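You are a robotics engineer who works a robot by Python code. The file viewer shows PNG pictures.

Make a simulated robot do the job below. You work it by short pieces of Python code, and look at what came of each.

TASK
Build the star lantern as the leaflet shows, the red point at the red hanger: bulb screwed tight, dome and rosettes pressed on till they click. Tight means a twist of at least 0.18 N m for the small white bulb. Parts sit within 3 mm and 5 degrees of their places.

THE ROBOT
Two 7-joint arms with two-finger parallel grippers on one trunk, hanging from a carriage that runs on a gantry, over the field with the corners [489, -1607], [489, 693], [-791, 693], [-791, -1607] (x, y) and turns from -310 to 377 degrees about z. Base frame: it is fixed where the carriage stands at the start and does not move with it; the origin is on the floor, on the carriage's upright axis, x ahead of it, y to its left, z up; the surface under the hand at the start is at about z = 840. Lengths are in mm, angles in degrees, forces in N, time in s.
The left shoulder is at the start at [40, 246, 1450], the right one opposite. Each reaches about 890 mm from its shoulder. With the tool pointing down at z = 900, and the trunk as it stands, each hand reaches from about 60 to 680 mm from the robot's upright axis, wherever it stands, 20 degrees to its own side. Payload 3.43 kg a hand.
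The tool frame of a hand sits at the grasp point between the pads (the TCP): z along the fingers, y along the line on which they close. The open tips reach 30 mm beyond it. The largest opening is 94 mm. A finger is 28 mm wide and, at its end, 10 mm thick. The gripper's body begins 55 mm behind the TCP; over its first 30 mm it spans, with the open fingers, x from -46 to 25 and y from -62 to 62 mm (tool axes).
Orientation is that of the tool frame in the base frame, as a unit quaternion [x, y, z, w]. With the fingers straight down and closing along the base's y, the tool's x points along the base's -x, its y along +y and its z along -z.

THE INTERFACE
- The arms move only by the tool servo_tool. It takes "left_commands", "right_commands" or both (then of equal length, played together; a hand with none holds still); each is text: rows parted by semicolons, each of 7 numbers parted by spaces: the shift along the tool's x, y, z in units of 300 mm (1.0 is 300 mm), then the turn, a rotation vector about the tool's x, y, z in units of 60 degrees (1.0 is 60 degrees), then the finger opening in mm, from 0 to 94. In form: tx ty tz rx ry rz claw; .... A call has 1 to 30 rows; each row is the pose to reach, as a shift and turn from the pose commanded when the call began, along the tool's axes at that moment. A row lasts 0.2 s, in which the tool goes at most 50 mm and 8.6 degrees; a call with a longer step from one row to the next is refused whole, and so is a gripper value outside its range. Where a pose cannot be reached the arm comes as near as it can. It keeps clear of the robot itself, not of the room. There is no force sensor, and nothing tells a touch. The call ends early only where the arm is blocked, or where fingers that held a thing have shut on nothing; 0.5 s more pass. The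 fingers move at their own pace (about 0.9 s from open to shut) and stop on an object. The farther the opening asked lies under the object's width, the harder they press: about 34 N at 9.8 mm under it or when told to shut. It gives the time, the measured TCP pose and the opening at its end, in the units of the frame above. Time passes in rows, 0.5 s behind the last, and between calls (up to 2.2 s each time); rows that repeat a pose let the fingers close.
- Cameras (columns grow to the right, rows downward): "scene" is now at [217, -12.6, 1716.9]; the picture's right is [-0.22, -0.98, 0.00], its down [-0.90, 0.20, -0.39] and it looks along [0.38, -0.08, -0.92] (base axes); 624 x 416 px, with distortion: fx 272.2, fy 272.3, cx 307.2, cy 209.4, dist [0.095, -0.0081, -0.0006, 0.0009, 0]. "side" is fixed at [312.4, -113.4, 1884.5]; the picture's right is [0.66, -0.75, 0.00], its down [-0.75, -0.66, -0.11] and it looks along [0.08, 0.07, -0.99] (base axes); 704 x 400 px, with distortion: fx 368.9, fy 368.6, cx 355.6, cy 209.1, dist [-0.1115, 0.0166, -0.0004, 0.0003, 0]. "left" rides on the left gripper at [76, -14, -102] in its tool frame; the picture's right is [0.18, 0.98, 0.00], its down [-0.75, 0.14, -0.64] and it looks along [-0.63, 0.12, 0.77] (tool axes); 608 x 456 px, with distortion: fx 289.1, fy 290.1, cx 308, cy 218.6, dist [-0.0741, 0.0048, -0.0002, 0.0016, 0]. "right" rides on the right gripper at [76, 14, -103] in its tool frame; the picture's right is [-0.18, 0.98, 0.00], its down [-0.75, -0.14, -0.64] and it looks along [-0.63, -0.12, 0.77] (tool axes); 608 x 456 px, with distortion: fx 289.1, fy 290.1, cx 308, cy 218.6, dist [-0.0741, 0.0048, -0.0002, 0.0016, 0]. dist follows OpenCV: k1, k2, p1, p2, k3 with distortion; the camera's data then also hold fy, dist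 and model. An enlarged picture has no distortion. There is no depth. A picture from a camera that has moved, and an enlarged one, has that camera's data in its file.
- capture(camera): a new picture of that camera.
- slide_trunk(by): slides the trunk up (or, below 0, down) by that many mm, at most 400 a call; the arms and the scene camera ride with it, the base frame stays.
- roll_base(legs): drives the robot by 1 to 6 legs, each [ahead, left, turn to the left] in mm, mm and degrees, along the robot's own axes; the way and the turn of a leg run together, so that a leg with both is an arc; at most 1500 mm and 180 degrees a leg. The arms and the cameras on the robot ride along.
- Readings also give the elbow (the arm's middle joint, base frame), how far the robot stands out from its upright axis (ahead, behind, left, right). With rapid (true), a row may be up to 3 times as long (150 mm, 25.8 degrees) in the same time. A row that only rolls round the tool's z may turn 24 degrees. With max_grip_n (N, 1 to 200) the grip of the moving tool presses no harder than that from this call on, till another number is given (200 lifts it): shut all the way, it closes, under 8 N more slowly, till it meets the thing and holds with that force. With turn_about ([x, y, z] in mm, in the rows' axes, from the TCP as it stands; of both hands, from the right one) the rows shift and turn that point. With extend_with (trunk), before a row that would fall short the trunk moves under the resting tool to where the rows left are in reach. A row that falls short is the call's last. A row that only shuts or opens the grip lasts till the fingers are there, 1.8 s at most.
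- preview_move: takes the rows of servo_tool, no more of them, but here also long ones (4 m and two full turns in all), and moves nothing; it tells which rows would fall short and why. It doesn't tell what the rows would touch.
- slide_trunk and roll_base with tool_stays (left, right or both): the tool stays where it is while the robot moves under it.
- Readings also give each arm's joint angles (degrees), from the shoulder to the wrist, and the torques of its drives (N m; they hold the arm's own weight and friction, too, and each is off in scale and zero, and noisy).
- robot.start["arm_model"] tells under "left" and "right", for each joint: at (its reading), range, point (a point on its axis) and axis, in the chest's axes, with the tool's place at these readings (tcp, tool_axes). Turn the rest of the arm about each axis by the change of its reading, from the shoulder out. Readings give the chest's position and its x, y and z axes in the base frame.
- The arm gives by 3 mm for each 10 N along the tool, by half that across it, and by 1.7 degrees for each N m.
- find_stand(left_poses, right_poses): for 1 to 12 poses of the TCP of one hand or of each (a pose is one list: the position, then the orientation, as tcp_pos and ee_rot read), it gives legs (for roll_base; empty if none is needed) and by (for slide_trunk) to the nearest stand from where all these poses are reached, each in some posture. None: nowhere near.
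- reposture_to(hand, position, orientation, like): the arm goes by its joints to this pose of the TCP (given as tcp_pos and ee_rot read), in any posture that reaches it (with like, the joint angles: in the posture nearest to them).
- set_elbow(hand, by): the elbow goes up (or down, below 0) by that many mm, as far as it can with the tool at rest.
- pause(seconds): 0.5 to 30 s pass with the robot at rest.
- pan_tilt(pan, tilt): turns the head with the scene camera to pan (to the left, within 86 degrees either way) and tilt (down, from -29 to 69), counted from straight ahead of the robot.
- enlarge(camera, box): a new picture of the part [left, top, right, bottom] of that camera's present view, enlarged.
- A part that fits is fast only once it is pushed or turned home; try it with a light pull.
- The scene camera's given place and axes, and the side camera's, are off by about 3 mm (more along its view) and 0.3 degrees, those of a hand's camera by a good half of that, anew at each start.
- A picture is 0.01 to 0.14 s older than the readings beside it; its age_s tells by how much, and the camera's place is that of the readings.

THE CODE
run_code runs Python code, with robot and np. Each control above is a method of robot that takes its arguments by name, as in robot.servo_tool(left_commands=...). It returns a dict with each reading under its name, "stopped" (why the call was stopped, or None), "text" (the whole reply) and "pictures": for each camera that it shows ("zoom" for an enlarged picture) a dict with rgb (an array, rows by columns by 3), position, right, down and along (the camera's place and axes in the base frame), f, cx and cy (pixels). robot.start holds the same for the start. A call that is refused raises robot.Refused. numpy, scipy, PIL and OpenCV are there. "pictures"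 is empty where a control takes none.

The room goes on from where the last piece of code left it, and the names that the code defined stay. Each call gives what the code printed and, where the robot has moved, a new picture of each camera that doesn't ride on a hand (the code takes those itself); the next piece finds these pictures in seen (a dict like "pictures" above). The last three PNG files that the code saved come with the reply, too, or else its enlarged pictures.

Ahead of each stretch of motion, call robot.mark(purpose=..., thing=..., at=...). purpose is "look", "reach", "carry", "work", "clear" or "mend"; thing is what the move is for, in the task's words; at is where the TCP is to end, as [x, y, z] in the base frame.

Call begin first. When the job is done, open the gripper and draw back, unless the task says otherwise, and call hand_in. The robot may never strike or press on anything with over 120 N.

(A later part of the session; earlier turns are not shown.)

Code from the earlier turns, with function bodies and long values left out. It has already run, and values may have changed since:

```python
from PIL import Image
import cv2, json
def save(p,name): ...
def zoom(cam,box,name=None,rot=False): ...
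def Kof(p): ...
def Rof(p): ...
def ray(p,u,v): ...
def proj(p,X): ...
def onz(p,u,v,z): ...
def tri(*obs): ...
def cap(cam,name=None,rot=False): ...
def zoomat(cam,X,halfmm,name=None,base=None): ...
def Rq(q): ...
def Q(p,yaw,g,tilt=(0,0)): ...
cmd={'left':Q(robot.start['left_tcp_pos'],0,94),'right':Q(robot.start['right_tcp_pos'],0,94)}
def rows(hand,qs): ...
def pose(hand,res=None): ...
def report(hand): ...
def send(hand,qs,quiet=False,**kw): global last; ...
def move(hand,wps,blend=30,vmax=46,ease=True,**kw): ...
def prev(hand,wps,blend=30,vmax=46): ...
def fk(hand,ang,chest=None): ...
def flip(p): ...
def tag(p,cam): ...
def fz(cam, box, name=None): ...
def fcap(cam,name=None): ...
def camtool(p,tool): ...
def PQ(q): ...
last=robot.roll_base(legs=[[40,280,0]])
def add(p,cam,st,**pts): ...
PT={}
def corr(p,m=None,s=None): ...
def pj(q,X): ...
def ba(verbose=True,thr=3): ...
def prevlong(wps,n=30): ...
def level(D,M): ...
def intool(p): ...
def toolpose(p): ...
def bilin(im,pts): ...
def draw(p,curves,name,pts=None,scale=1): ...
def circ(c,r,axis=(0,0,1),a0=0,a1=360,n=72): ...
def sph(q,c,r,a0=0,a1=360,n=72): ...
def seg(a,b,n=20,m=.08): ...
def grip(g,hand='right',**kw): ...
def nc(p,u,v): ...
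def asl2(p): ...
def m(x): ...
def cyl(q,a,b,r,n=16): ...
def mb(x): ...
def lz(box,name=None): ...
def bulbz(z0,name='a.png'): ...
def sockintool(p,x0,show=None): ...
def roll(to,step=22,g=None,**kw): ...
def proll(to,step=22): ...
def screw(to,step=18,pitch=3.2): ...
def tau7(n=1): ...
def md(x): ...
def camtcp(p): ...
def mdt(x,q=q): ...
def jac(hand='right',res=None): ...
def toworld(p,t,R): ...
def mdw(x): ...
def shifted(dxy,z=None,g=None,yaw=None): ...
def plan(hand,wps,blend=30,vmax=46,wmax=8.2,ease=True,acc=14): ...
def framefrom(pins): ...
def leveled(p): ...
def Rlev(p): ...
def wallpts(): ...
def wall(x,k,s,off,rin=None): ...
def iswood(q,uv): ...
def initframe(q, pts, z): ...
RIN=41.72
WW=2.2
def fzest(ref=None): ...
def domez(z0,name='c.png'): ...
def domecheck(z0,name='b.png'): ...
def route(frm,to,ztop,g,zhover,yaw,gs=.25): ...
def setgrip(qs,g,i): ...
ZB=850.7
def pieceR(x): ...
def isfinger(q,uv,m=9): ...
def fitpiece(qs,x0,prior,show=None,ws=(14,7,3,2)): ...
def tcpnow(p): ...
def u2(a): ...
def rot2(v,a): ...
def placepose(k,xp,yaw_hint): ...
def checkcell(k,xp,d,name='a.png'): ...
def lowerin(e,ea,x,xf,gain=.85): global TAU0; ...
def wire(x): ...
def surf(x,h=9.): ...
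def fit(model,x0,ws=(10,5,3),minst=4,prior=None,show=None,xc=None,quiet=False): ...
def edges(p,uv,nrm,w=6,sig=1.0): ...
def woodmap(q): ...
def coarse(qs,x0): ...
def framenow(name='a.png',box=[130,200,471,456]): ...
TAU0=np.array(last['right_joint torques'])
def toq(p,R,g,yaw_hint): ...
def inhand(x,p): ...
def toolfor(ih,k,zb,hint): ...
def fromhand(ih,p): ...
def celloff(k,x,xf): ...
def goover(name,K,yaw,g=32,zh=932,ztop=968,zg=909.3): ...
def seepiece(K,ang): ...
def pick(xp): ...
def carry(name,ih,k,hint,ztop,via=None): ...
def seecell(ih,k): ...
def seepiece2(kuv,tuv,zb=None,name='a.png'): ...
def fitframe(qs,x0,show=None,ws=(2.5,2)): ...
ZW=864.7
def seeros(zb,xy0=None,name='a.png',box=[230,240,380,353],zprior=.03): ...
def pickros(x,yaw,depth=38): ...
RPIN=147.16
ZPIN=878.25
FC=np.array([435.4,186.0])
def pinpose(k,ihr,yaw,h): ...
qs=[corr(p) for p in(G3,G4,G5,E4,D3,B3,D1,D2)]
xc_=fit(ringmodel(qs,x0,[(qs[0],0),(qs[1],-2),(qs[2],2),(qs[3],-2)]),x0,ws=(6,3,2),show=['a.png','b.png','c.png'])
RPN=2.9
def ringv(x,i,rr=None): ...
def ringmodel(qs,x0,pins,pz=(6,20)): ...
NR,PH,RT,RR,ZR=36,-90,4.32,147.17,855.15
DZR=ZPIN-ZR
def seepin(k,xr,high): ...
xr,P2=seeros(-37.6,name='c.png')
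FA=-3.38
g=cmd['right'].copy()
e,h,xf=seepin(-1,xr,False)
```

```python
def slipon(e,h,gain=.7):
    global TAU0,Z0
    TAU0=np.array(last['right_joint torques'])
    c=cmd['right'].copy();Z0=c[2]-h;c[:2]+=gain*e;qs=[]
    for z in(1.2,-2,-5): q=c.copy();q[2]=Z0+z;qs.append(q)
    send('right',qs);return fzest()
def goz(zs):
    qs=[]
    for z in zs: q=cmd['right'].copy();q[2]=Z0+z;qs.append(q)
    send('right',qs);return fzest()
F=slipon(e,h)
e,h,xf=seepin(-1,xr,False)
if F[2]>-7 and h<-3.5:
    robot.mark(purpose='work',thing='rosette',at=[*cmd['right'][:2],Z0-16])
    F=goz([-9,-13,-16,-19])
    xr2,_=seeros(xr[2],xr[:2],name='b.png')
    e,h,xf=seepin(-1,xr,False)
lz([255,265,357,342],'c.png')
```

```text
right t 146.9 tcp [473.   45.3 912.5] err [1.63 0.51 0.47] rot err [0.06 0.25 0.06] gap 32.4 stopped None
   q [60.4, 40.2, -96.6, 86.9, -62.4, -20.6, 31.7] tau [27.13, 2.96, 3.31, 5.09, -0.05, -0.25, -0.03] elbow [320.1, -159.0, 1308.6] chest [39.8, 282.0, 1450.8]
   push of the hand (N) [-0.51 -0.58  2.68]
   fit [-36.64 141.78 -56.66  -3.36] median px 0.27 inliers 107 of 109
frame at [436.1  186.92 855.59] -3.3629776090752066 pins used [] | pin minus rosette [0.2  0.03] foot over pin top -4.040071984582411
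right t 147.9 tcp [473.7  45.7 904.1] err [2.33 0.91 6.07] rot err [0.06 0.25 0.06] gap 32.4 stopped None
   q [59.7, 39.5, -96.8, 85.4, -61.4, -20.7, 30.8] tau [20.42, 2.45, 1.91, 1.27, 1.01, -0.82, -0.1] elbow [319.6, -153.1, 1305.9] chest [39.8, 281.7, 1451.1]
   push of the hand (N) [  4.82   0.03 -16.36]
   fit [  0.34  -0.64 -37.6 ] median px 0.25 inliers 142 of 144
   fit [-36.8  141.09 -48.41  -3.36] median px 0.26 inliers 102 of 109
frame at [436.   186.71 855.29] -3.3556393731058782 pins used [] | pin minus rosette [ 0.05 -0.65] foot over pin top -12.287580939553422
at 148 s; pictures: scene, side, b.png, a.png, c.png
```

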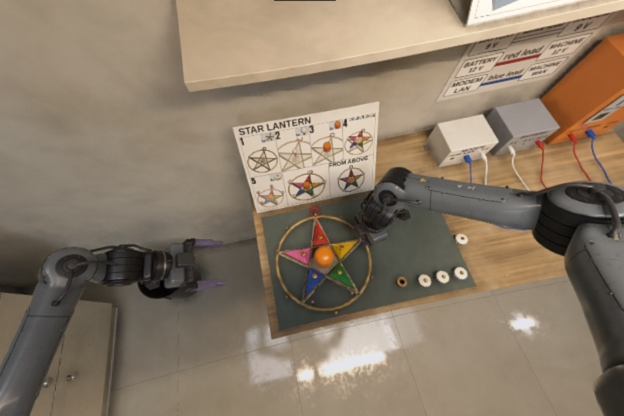

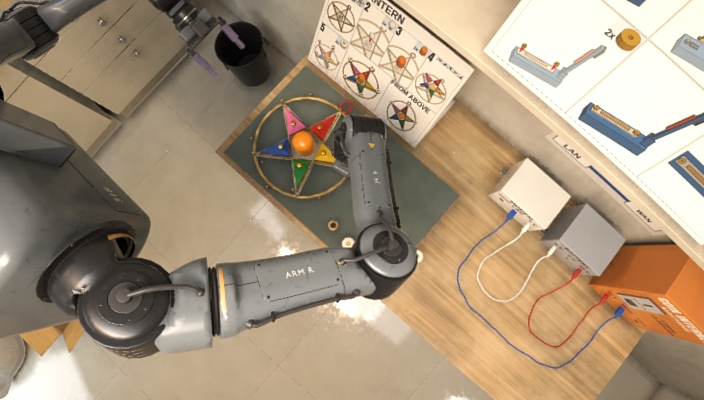

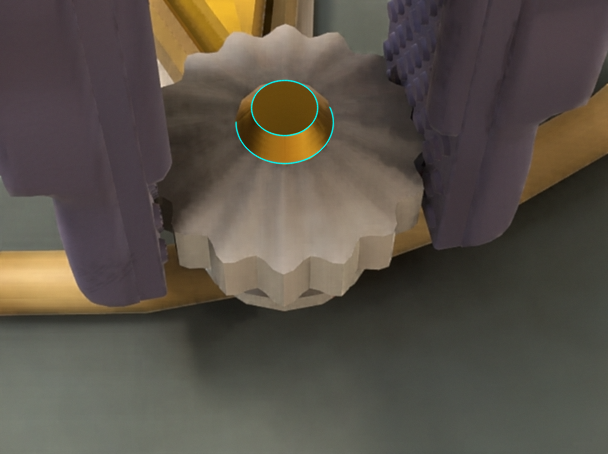

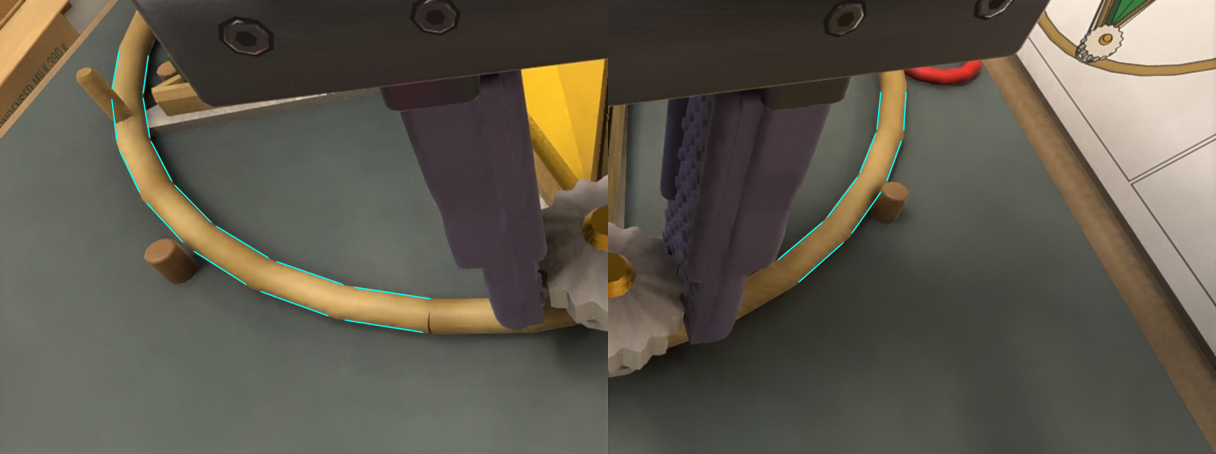

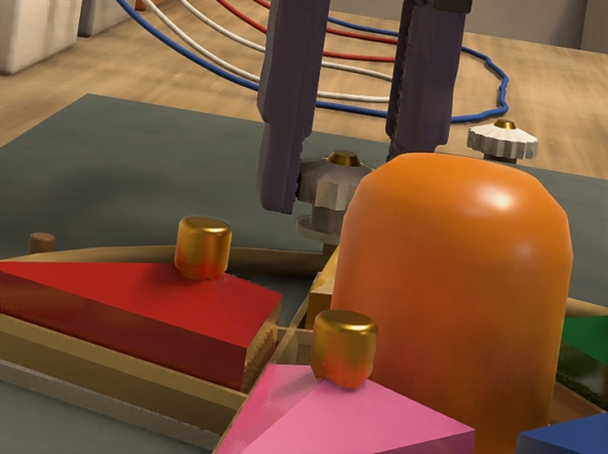

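```python
L0=lz([255,265,357,342],'b.png')
F=goz([-15,-12,-9.3])
e,h,xf=seepin(-1,xr,False)
L1=lz([255,265,357,342],'c.png')
```

```text
right t 148.8 tcp [473.5  44.3 907.8] err [ 2.13 -0.49  0.07] rot err [-0.18  0.15 -0.1 ] gap 32.4 stopped None
   q [59.9, 39.8, -96.6, 86.1, -62.0, -20.9, 31.3] tau [27.94, 2.42, 3.81, 4.95, -0.04, -0.19, -0.05] elbow [320.3, -156.6, 1307.8] chest [39.8, 282.1, 1450.7]
   push of the hand (N) [-0.56 -0.3   4.41]
   fit [-36.63 141.22 -50.35  -3.38] median px 0.8 inliers 56 of 110
frame at [436.02 186.12 856.7 ] -3.384975037188284 pins used [] | pin minus rosette [ 0.15 -0.54] foot over pin top -10.350532820006023
at 149 s; pictures: scene, side, b.png, a.png, c.png
```

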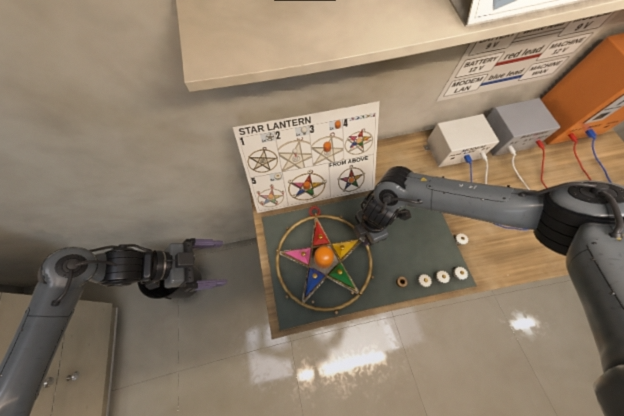

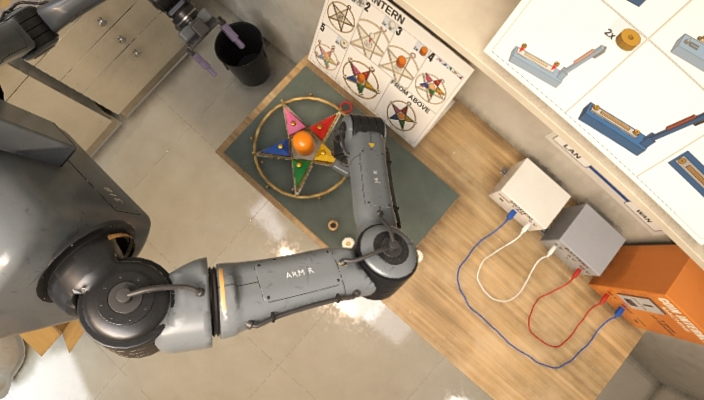

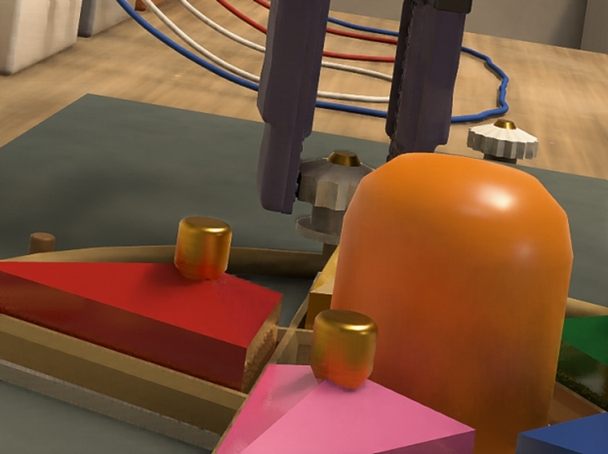

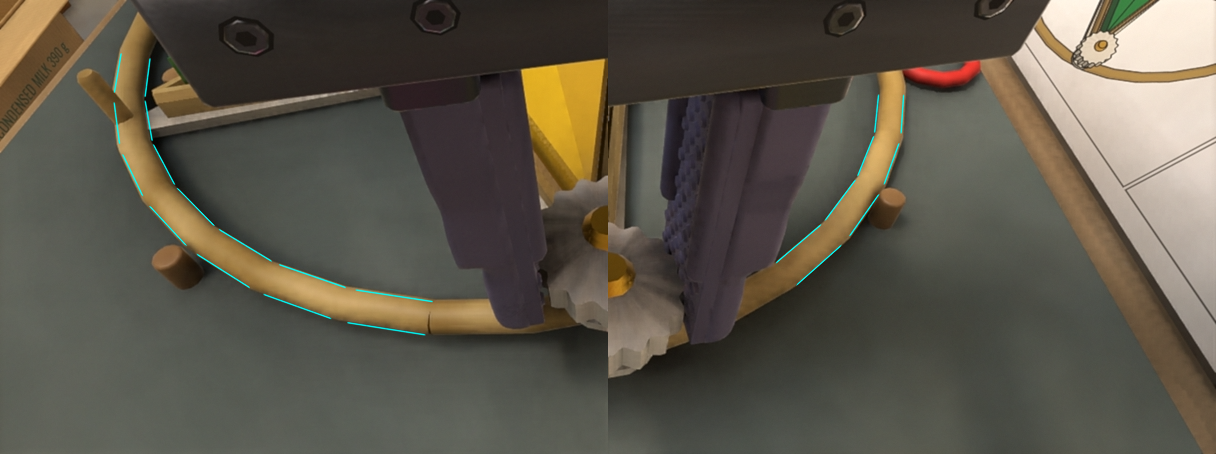

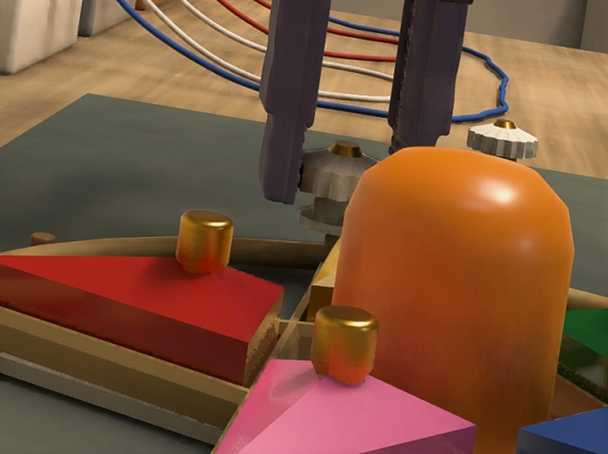

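```python
def letgo():
    q=cmd['right'].copy();q[2]=Z0-12.8;send('right',[q],quiet=True)
    robot.mark(purpose='clear',thing='rosette',at=[*cmd['right'][:2],945])
    grip(50,quiet=True)
def sceneframe(name='c.png'):
    p=tag(zoom('scene',[270,205,378,315]),'scene');p['st']='sx';q=corr(p);x0=np.array([*FC,ZW,FA])
    mod=lambda y:[(q,wall(y,k,s,o*WW/2)) for k,s in wallpts() for o in(-1,1)]
    # outer edges of the white star plate against the board
    half=RIN*np.tan(np.radians(72));xc=RIN*np.tan(np.radians(36))
    mod=lambda y:[(q,wall([y[0],y[1],853.5,y[2]],k,sg*np.linspace(xc+12,half-12,30),y[3]) ) for k in range(5) for sg in(-1,1)]
    return fit(mod,[*FC,FA,4.5],ws=(3,2,2),show=[name])
letgo()
K=PT['ros1'];BIAS=np.array([1.6,-.5,0.1])
goover('rosette',K,60,g=50,zh=918,ztop=948,zg=889)
p=fz('right',[230,240,380,353]);x,_=seeros(ZB-tcpnow(p)[2])
sceneframe()
lz([255,265,357,342],'b.png')
```

```text
right t 152.8 tcp [310.6 -91.3 919.2] err [3.59 0.77 1.2 ] rot err [-0.1  -0.06  0.26] gap 49.6 stopped None
   q [47.1, 72.7, -95.8, 112.2, -48.2, -27.5, 59.5] tau [13.53, 8.03, 1.82, 6.31, 0.06, -0.29, -0.09] elbow [173.2, -277.5, 1360.9] chest [39.8, 282.0, 1450.6]
   fit [ -0.82   0.79 -68.06] median px 0.25 inliers 143 of 143
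   fit [433.83 184.39  -3.19   4.07] median px 0.43 inliers 199 of 277
at 153 s; pictures: scene, side, a.png, c.png, b.png
```

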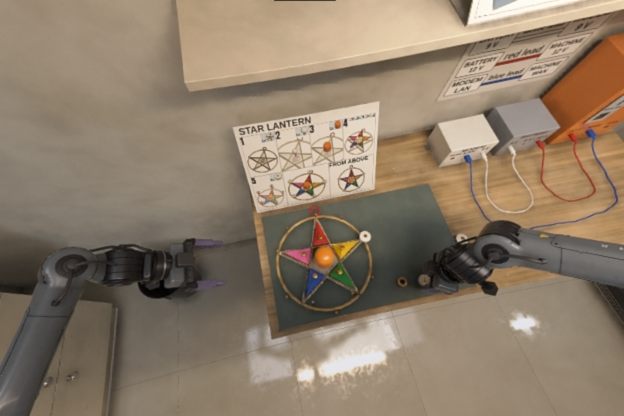

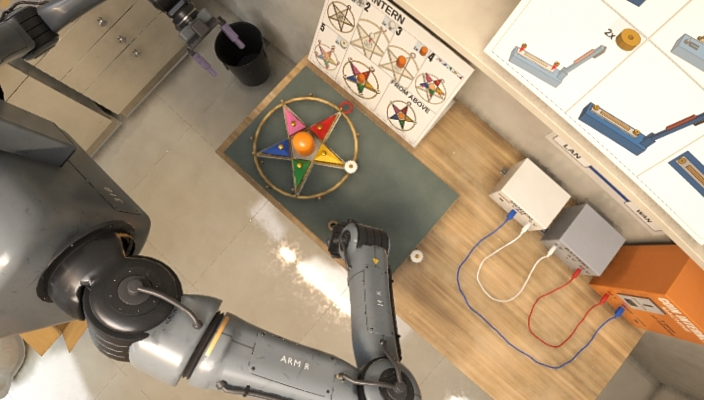

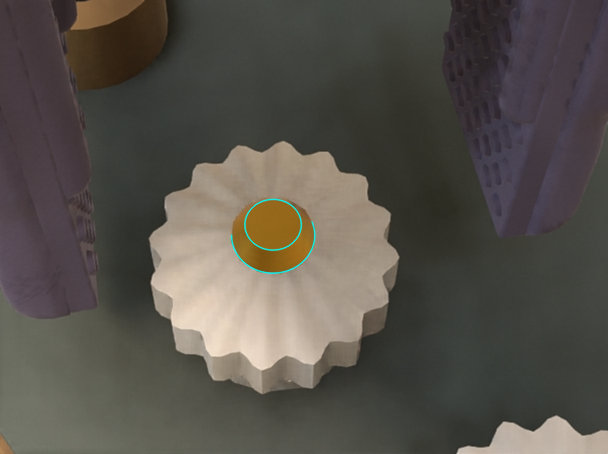

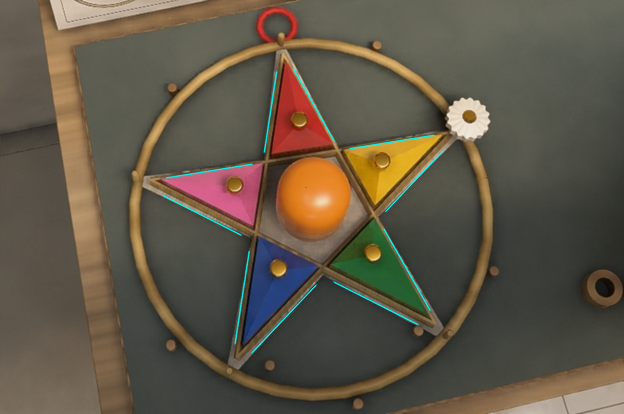

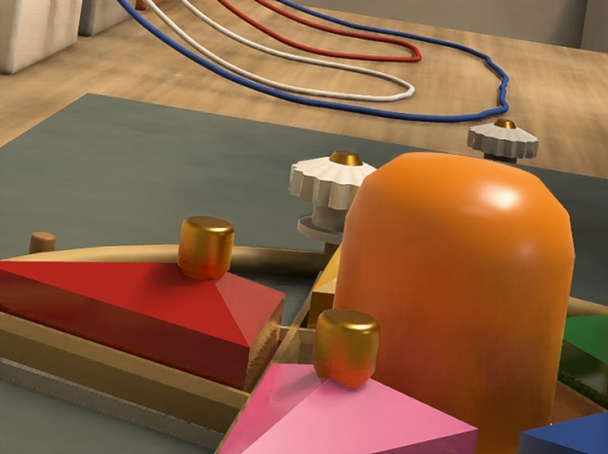

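```python
def seepin(k,xr,high=False):
    ps=[fz('right',[0,170,290,388]),fz('right',[318,150,608,368])]
    if high: ps.append(fz('right',[240,275,360,365]))
    t=tcpnow(ps[0]);qs=[leveled(p) for p in ps];x0=np.array([*(FC-t[:2]),ZR-t[2],FA]);pins=[]
    for q in qs[:2]:
        for kk in(k-1,k+1):
            if kk%5 in DONE: continue
            P_=np.array([*(x0[:2]+RPIN*u2(FA+72*kk)),x0[2]]);C=seg(P_+[0,0,6],P_+[0,0,20],5)
            if ((C-q['position'])@q['along']>30).all():
                uv=pj(q,C);tp=Rlev(ps[0]).inv().apply(C[-1])
                if iswood(q,uv).all() and (76-tp[0])/(tp[2]+102)<1.08: pins.append((q,kk))
    if high: pins.append((qs[2],k))
    x=fit(ringmodel(qs,x0,pins),x0,ws=(12,6,3,2),prior=[3,3,.6,.5],minst=6)
    M=ringmodel(qs,x,pins)(x)
    ims=[draw(q,[pj(q,C) for qq,C in M if qq is q],None) for q in qs]
    Image.fromarray(np.concatenate(ims[:2],1)).save('a.png')
    pin=np.array([*(x[:2]+RPIN*u2(x[3]+72*k)),x[2]+DZR])
    print('frame at',t+x[:3],x[3],'pins used',[kk for _,kk in pins],'| pin minus rosette',pin[:2]-xr[:2],'foot over pin top',xr[2]-pin[2])
    return pin[:2]-xr[:2],xr[2]-pin[2],x
DONE={4}
def heldros(zfloor=ZB):
    p=fz('right',[230,240,380,353]);zb=((zfloor-tcpnow(p)[2])-38)/2
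    xr,P2=seeros(zb,name='b.png');ihr=Rlev(P2).inv().apply(xr);print('in hand',ihr);return ihr
def carryros(k,ihr,yaw,ztop,via=None):
    g=pinpose(k,ihr,yaw,4);c=cmd['right'];a=c.copy();a[2]=ztop;b=g.copy();b[2]=max(ztop-6,g[2]+22)
    robot.mark(purpose='carry',thing='rosette',at=[g[0],g[1],904])
    move('right',[(a,35)]+([via] if via is not None else [])+[b,(g,18)],blend=[28]+([70] if via is not None else [])+[18])
    x0=Rlev(fz('right',[230,240,380,353])).apply(ihr)
    xr,_=seeros(x0[2],x0[:2],name='b.png');return xr
FC=np.array([435.2,186.2])
pickros(x,56.3)
ihr=heldros()
xr=carryros(-2,ihr,42,942)
e,h,xf=seepin(-2,xr)
lz([345,275,447,352],'c.png')
```

```text
right t 154.8 tcp [308.5 -93.  887.5] err [ 2.31 -1.89 -0.44] rot err [-0.05  0.1   0.16] gap 32.7 stopped None
   q [44.1, 69.8, -96.4, 107.4, -44.0, -27.5, 60.4] tau [13.33, 7.64, 1.67, 6.06, 0.04, -0.21, -0.09] elbow [181.5, -270.7, 1343.5] chest [39.8, 282.0, 1450.6]
   fit [  1.14   1.11 -37.5 ] median px 0.25 inliers 142 of 143
in hand [-1.64 -0.33 37.49]
right t 157.4 tcp [309.8 105.9 920.2] err [ 1.59 -0.62  0.56] rot err [-0.11 -0.04  0.31] gap 32.7 stopped None
   q [48.6, 42.9, -95.4, 113.5, -68.3, -40.6, 111.7] tau [17.98, 2.44, 1.9, 8.32, 0.16, -0.26, -0.09] elbow [282.3, -170.4, 1268.7] chest [39.9, 281.6, 1448.4]
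   fit [  1.39   0.77 -37.49] median px 0.25 inliers 138 of 140
   fit [125.84  78.95 -64.21  -3.36] median px 0.24 inliers 97 of 100
frame at [436.14 185.88 855.62] -3.357985275752322 pins used [] | pin minus rosette [ 0.53 -1.21] foot over pin top 3.6215230148521655
at 157 s; pictures: scene, side, b.png, a.png, c.png
```

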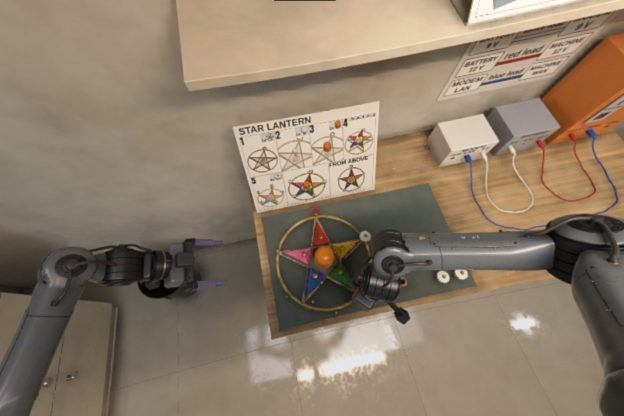

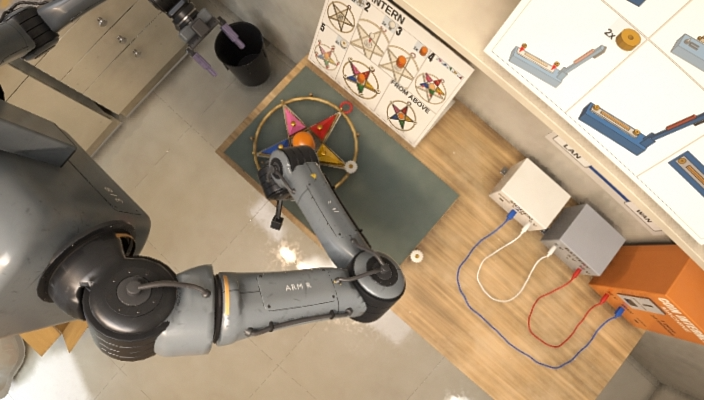

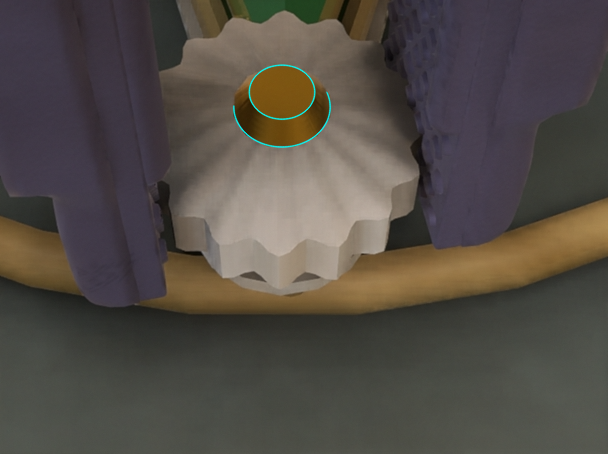

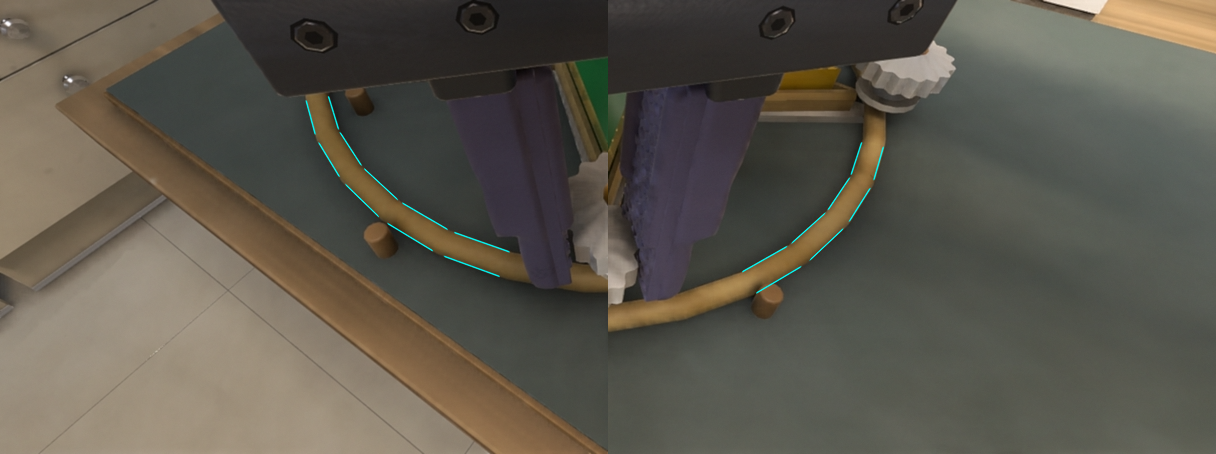

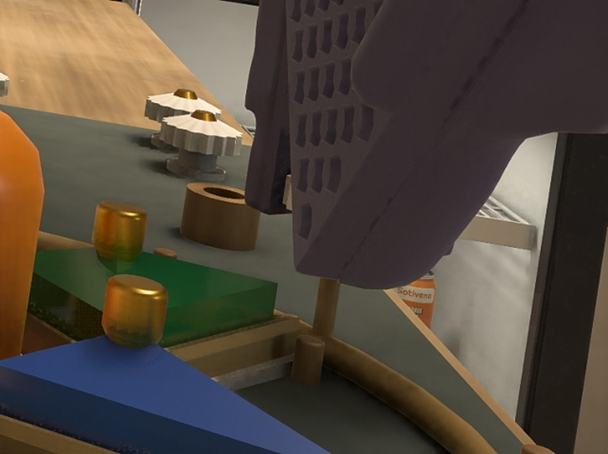

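```python
def wallcheck(xf,name='c.png'):
    q=leveled(fz('right',[230,185,380,298]));y=[xf[0],xf[1],xf[2]+864.5-ZR,xf[3]]
    draw(q,[pj(q,wall(y,k,s,o*WW/2)) for k,s in wallpts() for o in(-1,1)],name)
wallcheck(xf)
def presson(k,e,h,xr,gain=.8):
    F=slipon(e,h,gain)
    e,h,xf=seepin(k,xr)
    if F[2]>-7 and h<-3.3:
        robot.mark(purpose='work',thing='rosette',at=[*cmd['right'][:2],Z0-12])
        F=goz([-9,-13,-16,-19])
        xr2,_=seeros(xr[2],xr[:2],name='b.png')
        e,h,xf=seepin(k,xr);return True,e,h,xf
    return False,e,h,xf
ok,e,h,xf=presson(-2,e,h,xr)
```

```text
right t 158.4 tcp [310.  104.9 912.9] err [ 1.37 -0.65  1.88] rot err [-0.02 -0.25  0.31] gap 32.7 stopped None
   q [47.9, 42.9, -95.6, 112.4, -66.5, -41.0, 109.8] tau [16.83, 3.28, 1.83, 9.27, -0.05, -0.03, -0.06] elbow [278.2, -171.8, 1266.3] chest [40.1, 281.6, 1448.4]
   push of the hand (N) [-1.64 -0.47  2.26]
   fit [125.42  79.52 -56.9   -3.36] median px 0.28 inliers 87 of 88
frame at [435.4  184.42 855.78] -3.3633644473110262 pins used [] | pin minus rosette [ 0.1  -0.62] foot over pin top -3.6910640012799263
right t 159.5 tcp [310.9 104.6 904.2] err [ 2.27 -0.95  7.18] rot err [-0.11 -0.04  0.2 ] gap 32.7 stopped None
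   q [47.1, 42.5, -95.7, 110.8, -64.9, -41.2, 108.2] tau [12.45, 3.66, -0.14, 3.96, 0.28, -0.27, 0.0] elbow [276.3, -169.0, 1264.1] chest [40.1, 281.3, 1448.6]
   push of the hand (N) [  0.84   0.34 -18.78]
   fit [  1.4    0.77 -37.49] median px 0.25 inliers 140 of 142
   fit [124.74  79.12 -47.8   -3.43] median px 0.25 inliers 76 of 78
frame at [436.09 184.32 855.65] -3.4295379220856925 pins used [] | pin minus rosette [-0.67 -0.88] foot over pin top -12.792183203395382
at 160 s; pictures: scene, side, c.png, b.png, a.png
```

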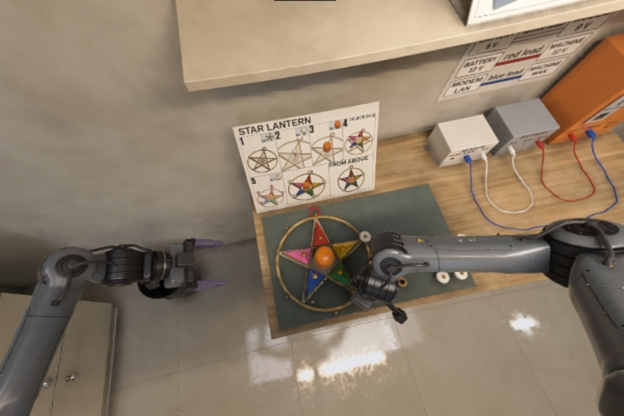

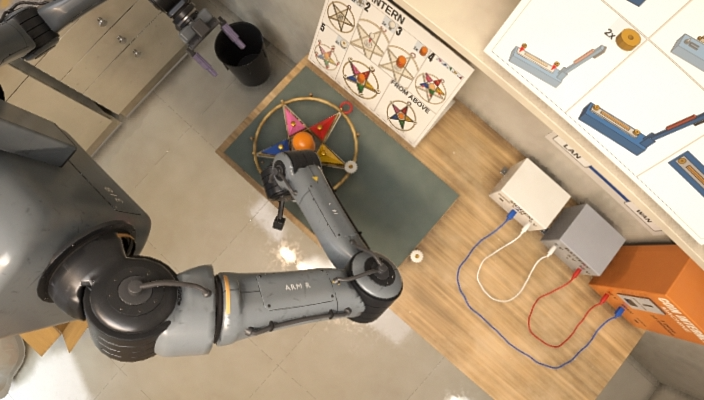

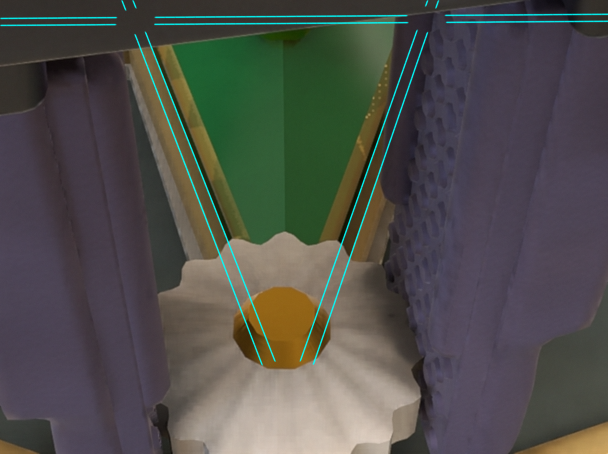

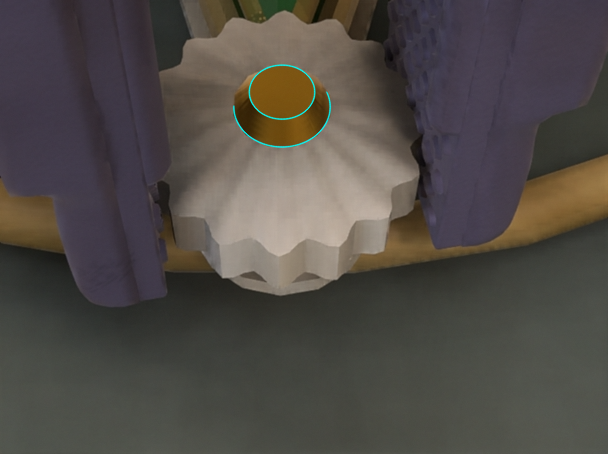

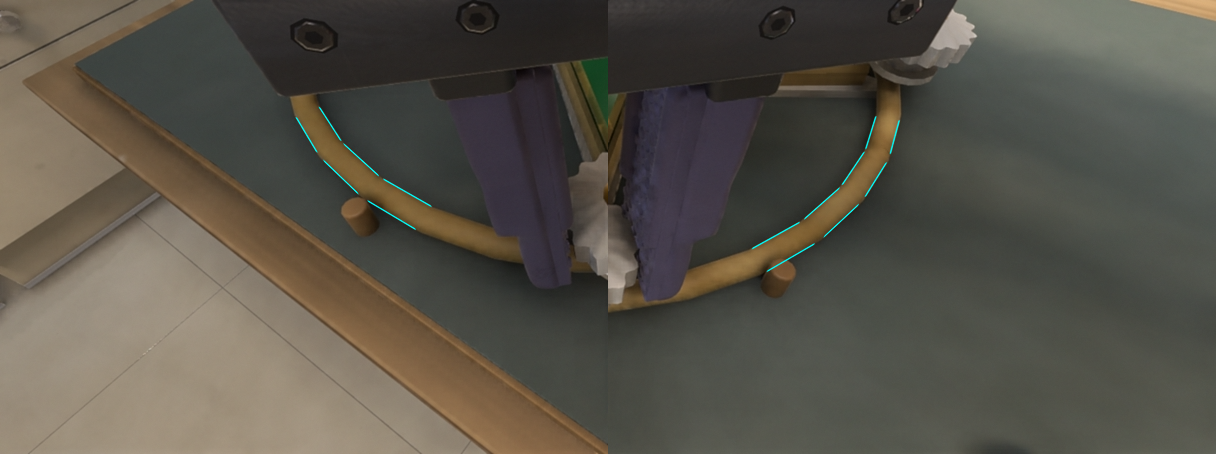

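```python
def pull(box):
    A=[fz('right',[150,230,470,400])['rgb'],lz(box)['rgb']]
    F=goz([-15,-12,-9.3])
    B=[fz('right',[150,230,470,400])['rgb'],lz(box)['rgb']]
    Image.fromarray(np.concatenate([A[0],B[0]],1)).save('a.png');Image.fromarray(np.concatenate([A[1],B[1]],1)).save('b.png')
pull([345,285,447,362])
```

```text
right t 160.5 tcp [309.8 105.5 906.8] err [ 1.17 -0.05  0.08] rot err [-0.02 -0.26  0.09] gap 32.7 stopped None
   q [47.2, 42.8, -95.5, 111.5, -65.7, -41.4, 109.2] tau [17.19, 2.57, 1.64, 9.33, -0.17, 0.02, -0.05] elbow [277.4, -172.9, 1262.7] chest [40.0, 281.6, 1448.4]
   push of the hand (N) [-2.11 -0.56  3.12]
at 160 s; pictures: scene, side, a.png, b.png
```

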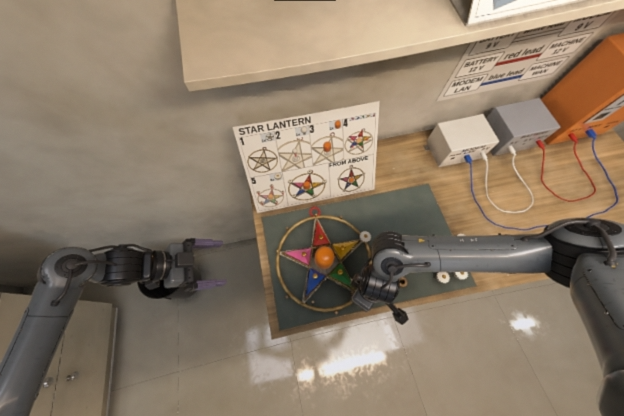

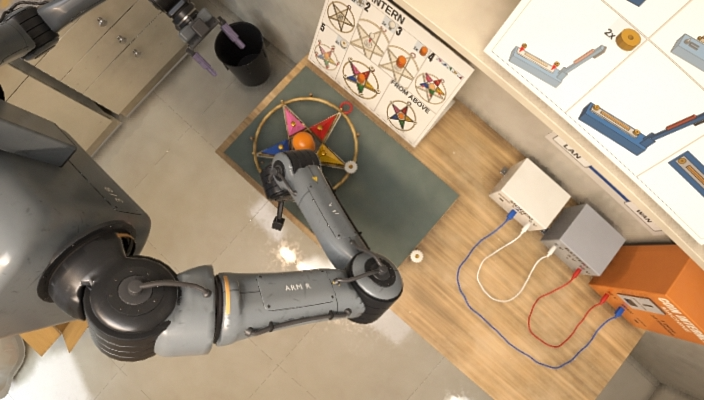

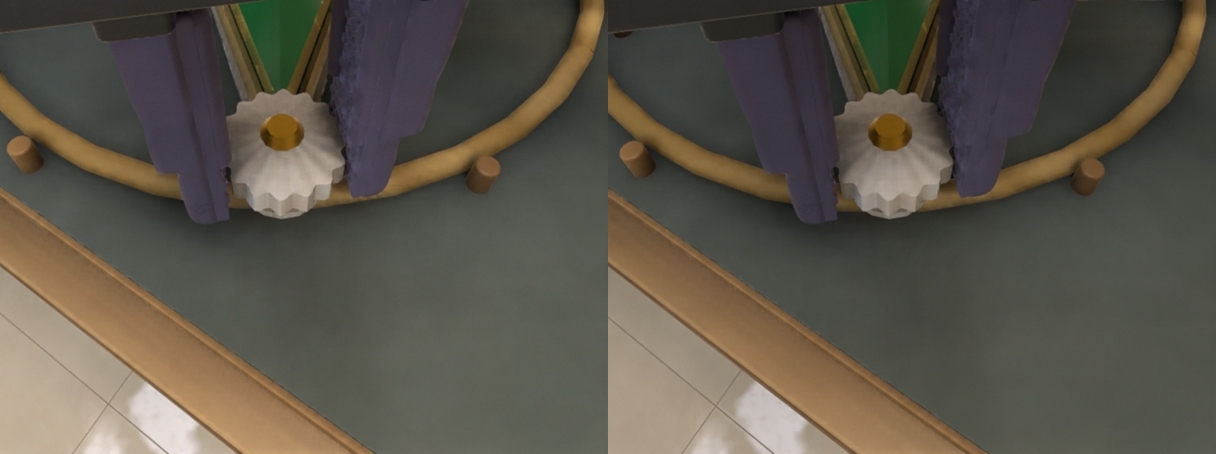

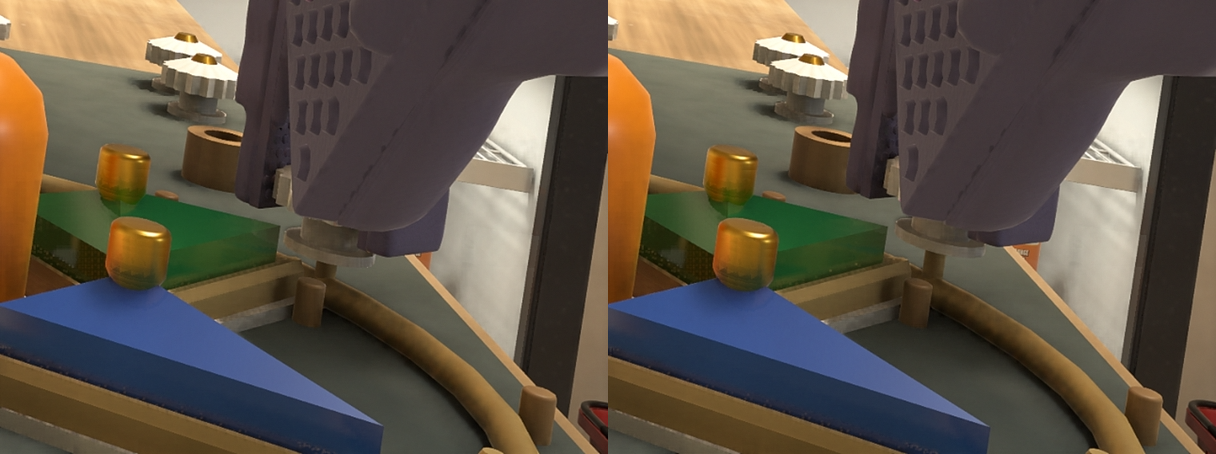

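```python
e,h,xf=seepin(-2,xr)
robot.mark(purpose='mend',thing='rosette',at=[*cmd['right'][:2],Z0+3])
g=cmd['right'].copy();g[2]=Z0+3;g[:2]+=.6*e
move('right',[(g,7)],ease=False)
e,h,xf=seepin(-2,xr)
F=slipon(e,h,.8)
e,h,xf=seepin(-2,xr)
```

```text
fit [125.19  79.59 -51.27  -3.31] median px 0.25 inliers 67 of 69
frame at [434.76 184.82 855.49] -3.309655381388671 pins used [] | pin minus rosette [-0.05 -0.66] foot over pin top -9.328003191727774
right t 161.2 tcp [309.2 103.9 920. ] err [ 0.6  -1.26  0.98] rot err [-0.15  0.07  0.05] gap 32.7 stopped None
   q [48.1, 43.2, -94.7, 113.5, -68.4, -40.8, 111.6] tau [18.73, 2.56, 2.21, 8.07, -0.02, -0.1, -0.05] elbow [282.5, -170.6, 1268.2] chest [39.9, 281.6, 1448.4]
   fit [125.33  79.91 -63.82  -3.34] median px 0.25 inliers 87 of 89
frame at [435.11 184.37 855.46] -3.337349223137714 pins used [] | pin minus rosette [ 0.05 -0.28] foot over pin top 3.2262340834285084
right t 162.1 tcp [309.7 104.6 911.2] err [ 1.06 -0.33  0.4 ] rot err [-0.11 -0.04  0.05] gap 32.7 stopped None
   q [47.3, 43.0, -95.0, 112.0, -66.6, -41.1, 109.7] tau [17.8, 2.51, 1.65, 8.37, -0.07, -0.32, 0.02] elbow [277.4, -171.8, 1268.5] chest [39.9, 281.6, 1448.4]
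   push of the hand (N) [ 0.18 -0.37 -1.44]
   fit [124.7   79.98 -54.82  -3.32] median px 0.25 inliers 77 of 79
frame at [434.69 184.98 855.45] -3.3218105643027545 pins used [] | pin minus rosette [-0.56 -0.25] foot over pin top -5.771563730899814
at 162 s; pictures: scene, side, a.png
```

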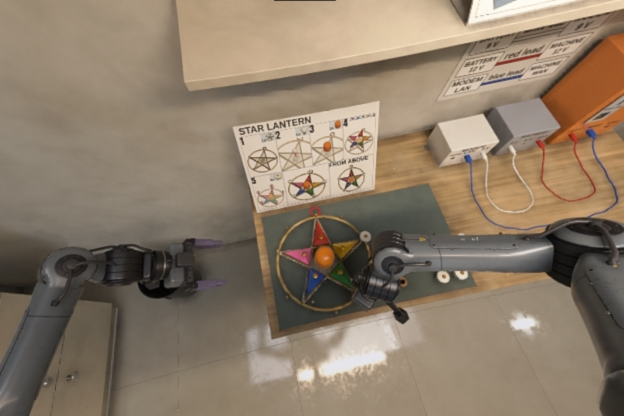

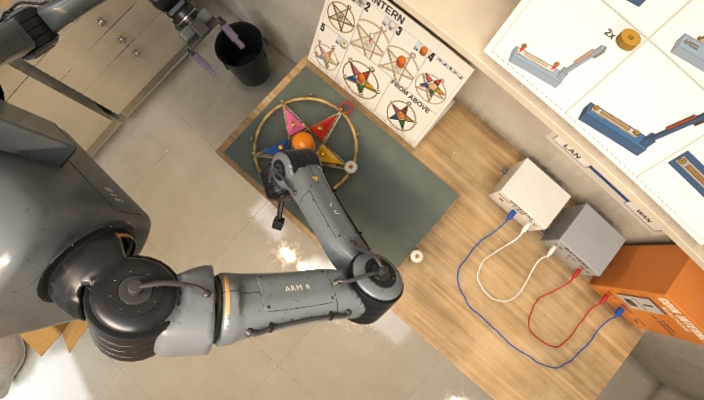

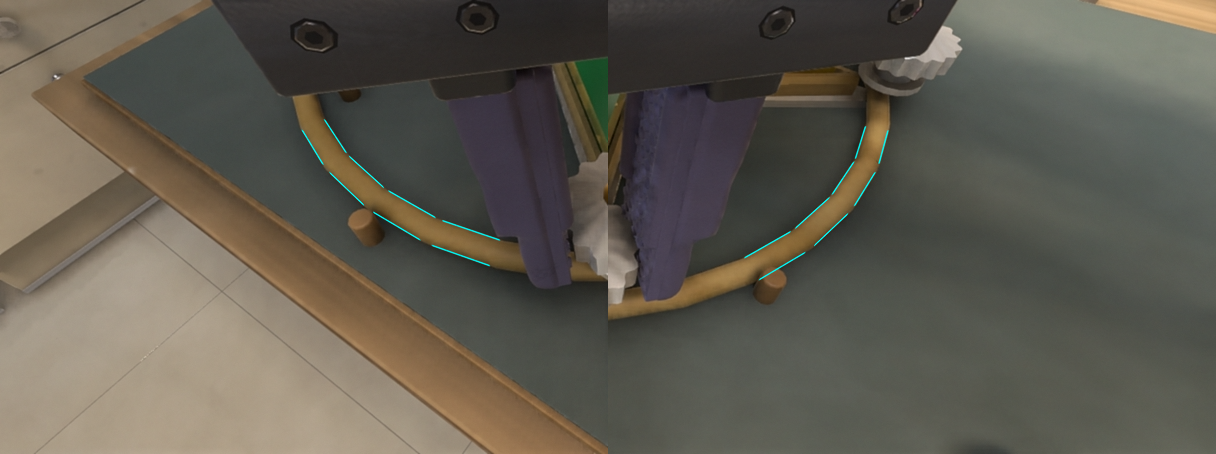

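```python
def press(e,depth=-21.5):
    c=cmd['right'].copy();c[:2]+=e;qs=[]
    for z in(-8,-11,-13.5,-16,-19,depth): q=c.copy();q[2]=Z0+z;qs.append(q)
    robot.mark(purpose='work',thing='rosette',at=[*c[:2],Z0-12])
    send('right',qs);return fzest()
press(e)
xr2,_=seeros(xr[2],xr[:2],name='c.png')
e,h,xf=seepin(-2,xr)
pull([345,285,447,362])
```

```text
right t 163.6 tcp [309.9 104.3 903.9] err [ 1.82 -0.38  9.6 ] rot err [ 0.19 -0.17  0.2 ] gap 32.6 stopped None
   q [46.4, 42.8, -95.1, 110.7, -64.7, -41.4, 107.6] tau [10.85, 4.38, -1.04, 1.55, 0.33, -0.5, -0.07] elbow [274.8, -170.3, 1261.8] chest [40.2, 281.2, 1448.8]
   push of the hand (N) [  2.75   0.43 -29.68]
   fit [  1.76   1.06 -37.49] median px 0.25 inliers 139 of 143
   fit [124.42  79.74 -47.37  -3.34] median px 0.27 inliers 73 of 77
frame at [434.71 184.94 855.86] -3.3382114745635456 pins used [] | pin minus rosette [-0.87 -0.45] foot over pin top -13.220914527475635
right t 164.5 tcp [309.6 104.  907.4] err [ 1.52 -0.68  0.9 ] rot err [-0.07 -0.15  0.05] gap 32.6 stopped None
   q [47.4, 42.9, -95.9, 111.5, -65.2, -41.2, 108.9] tau [17.25, 2.49, 1.13, 8.18, -0.37, 0.07, -0.01] elbow [276.7, -167.8, 1264.2] chest [40.1, 282.4, 1450.1]
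   push of the hand (N) [-1.77 -0.7  -1.05]
at 165 s; pictures: scene, side, c.png, a.png, b.png
```

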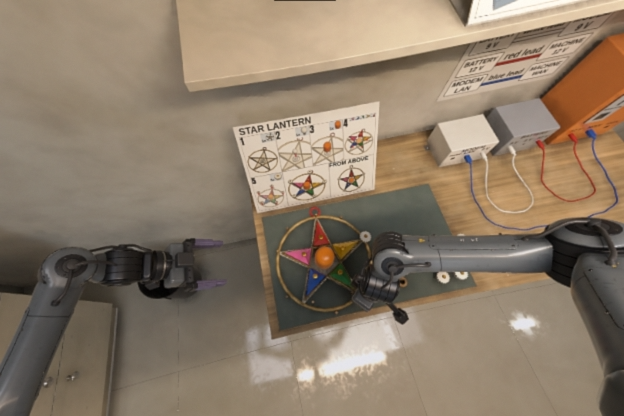

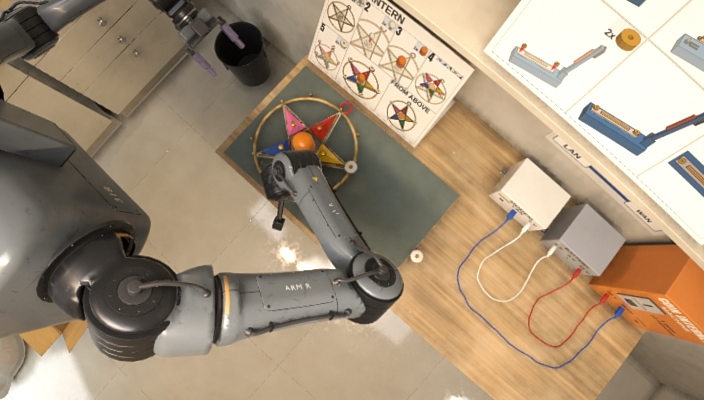

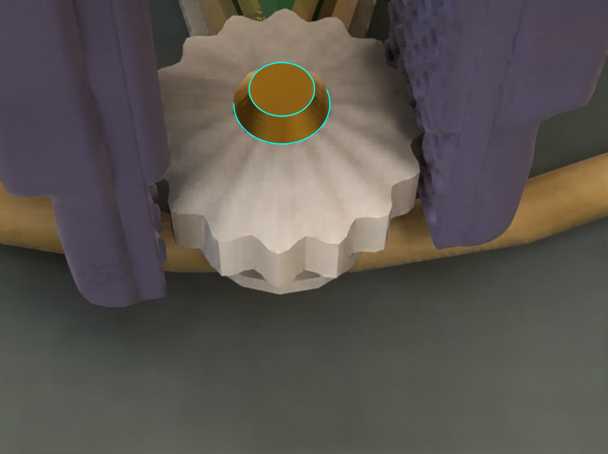

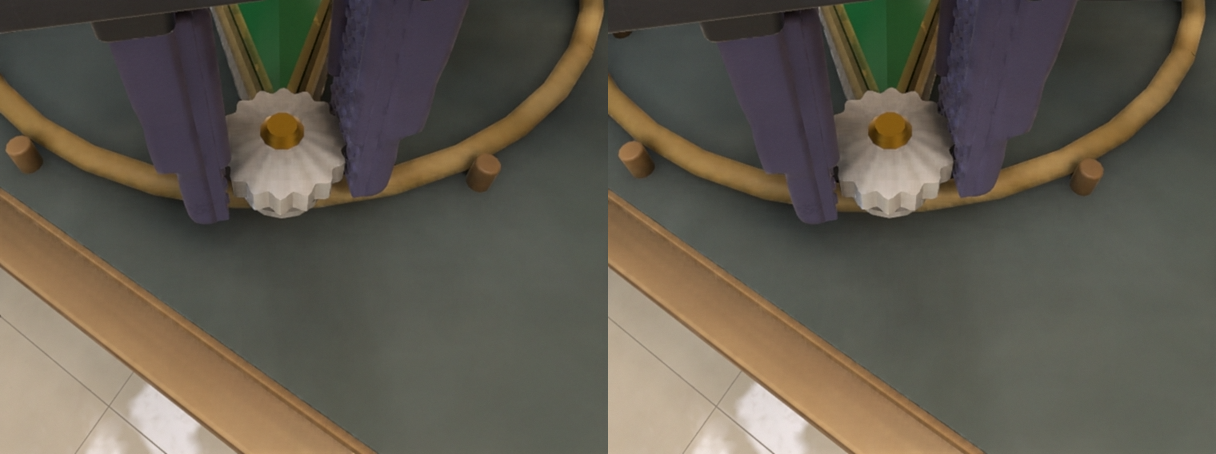

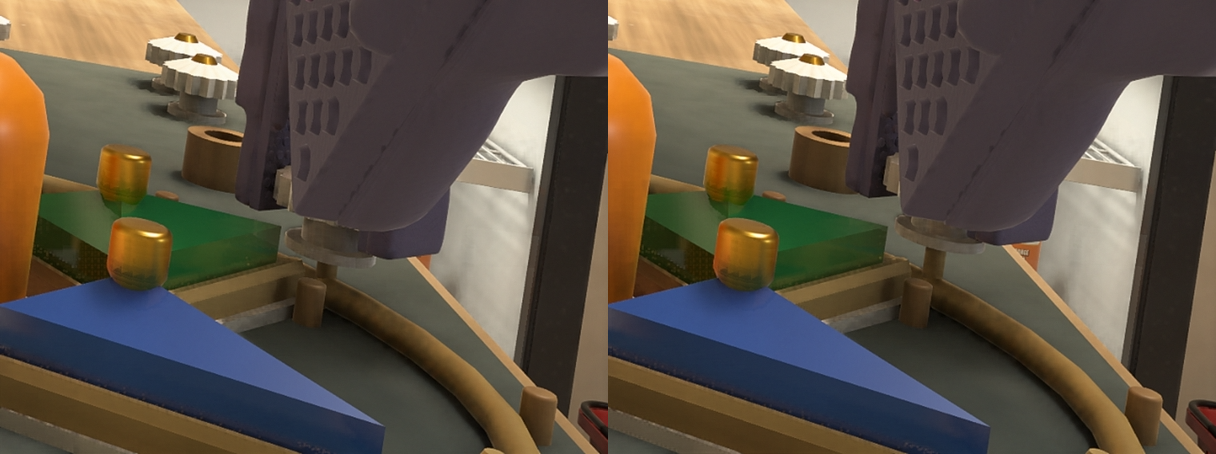

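```python
Bimg=np.array(Image.open('b.png'));p=lz([345,285,447,362]);pp=dict(p);pp['rgb']=np.ascontiguousarray(Bimg[:,:608]);qp=corr(pp);qn=corr(p)
crop=lambda im,b,s:cv2.resize(im[b[1]:b[3],b[0]:b[2]],None,fx=s,fy=s,interpolation=cv2.INTER_CUBIC)
pY=lz([255,265,357,342]);qY=corr(pY)
gam=lambda im:(255*(im/255.)**.65).astype(np.uint8)
Image.fromarray(gam(np.concatenate([crop(pp['rgb'],[270,205,390,325],4),crop(p['rgb'],[270,205,390,325],4),crop(pY['rgb'],[270,150,390,270],4)],1))).save('c.png')
def aty(q,u,v,y): o,d=ray(q,u,v);return o+d*(y-o[1])/d[1]
PG=FC+RPIN*u2(FA-144);PY=FC+RPIN*u2(FA-72);print(PG,PY)
print('Y flange left',aty(qY,298,224,PY[1]),aty(qY,298,229,PY[1]),'gold',aty(qY,346,153,PY[1]))
print('G flange left',aty(qp,287,233,PG[1]),aty(qp,286,241,PG[1]),'right',aty(qp,375,253,PG[1]),aty(qp,374,261,PG[1]))
```

```text
[311.25 106.87] [472.34  43.8 ]
Y flange left [484.8   43.8  868.47] [484.55  43.8  866.8 ] gold [472.18  43.8  894.92]
G flange left [323.17 106.87 870.57] [323.12 106.87 868.14] right [297.24 106.87 869.24] [297.18 106.87 866.83]
at 165 s; pictures: c.png
```

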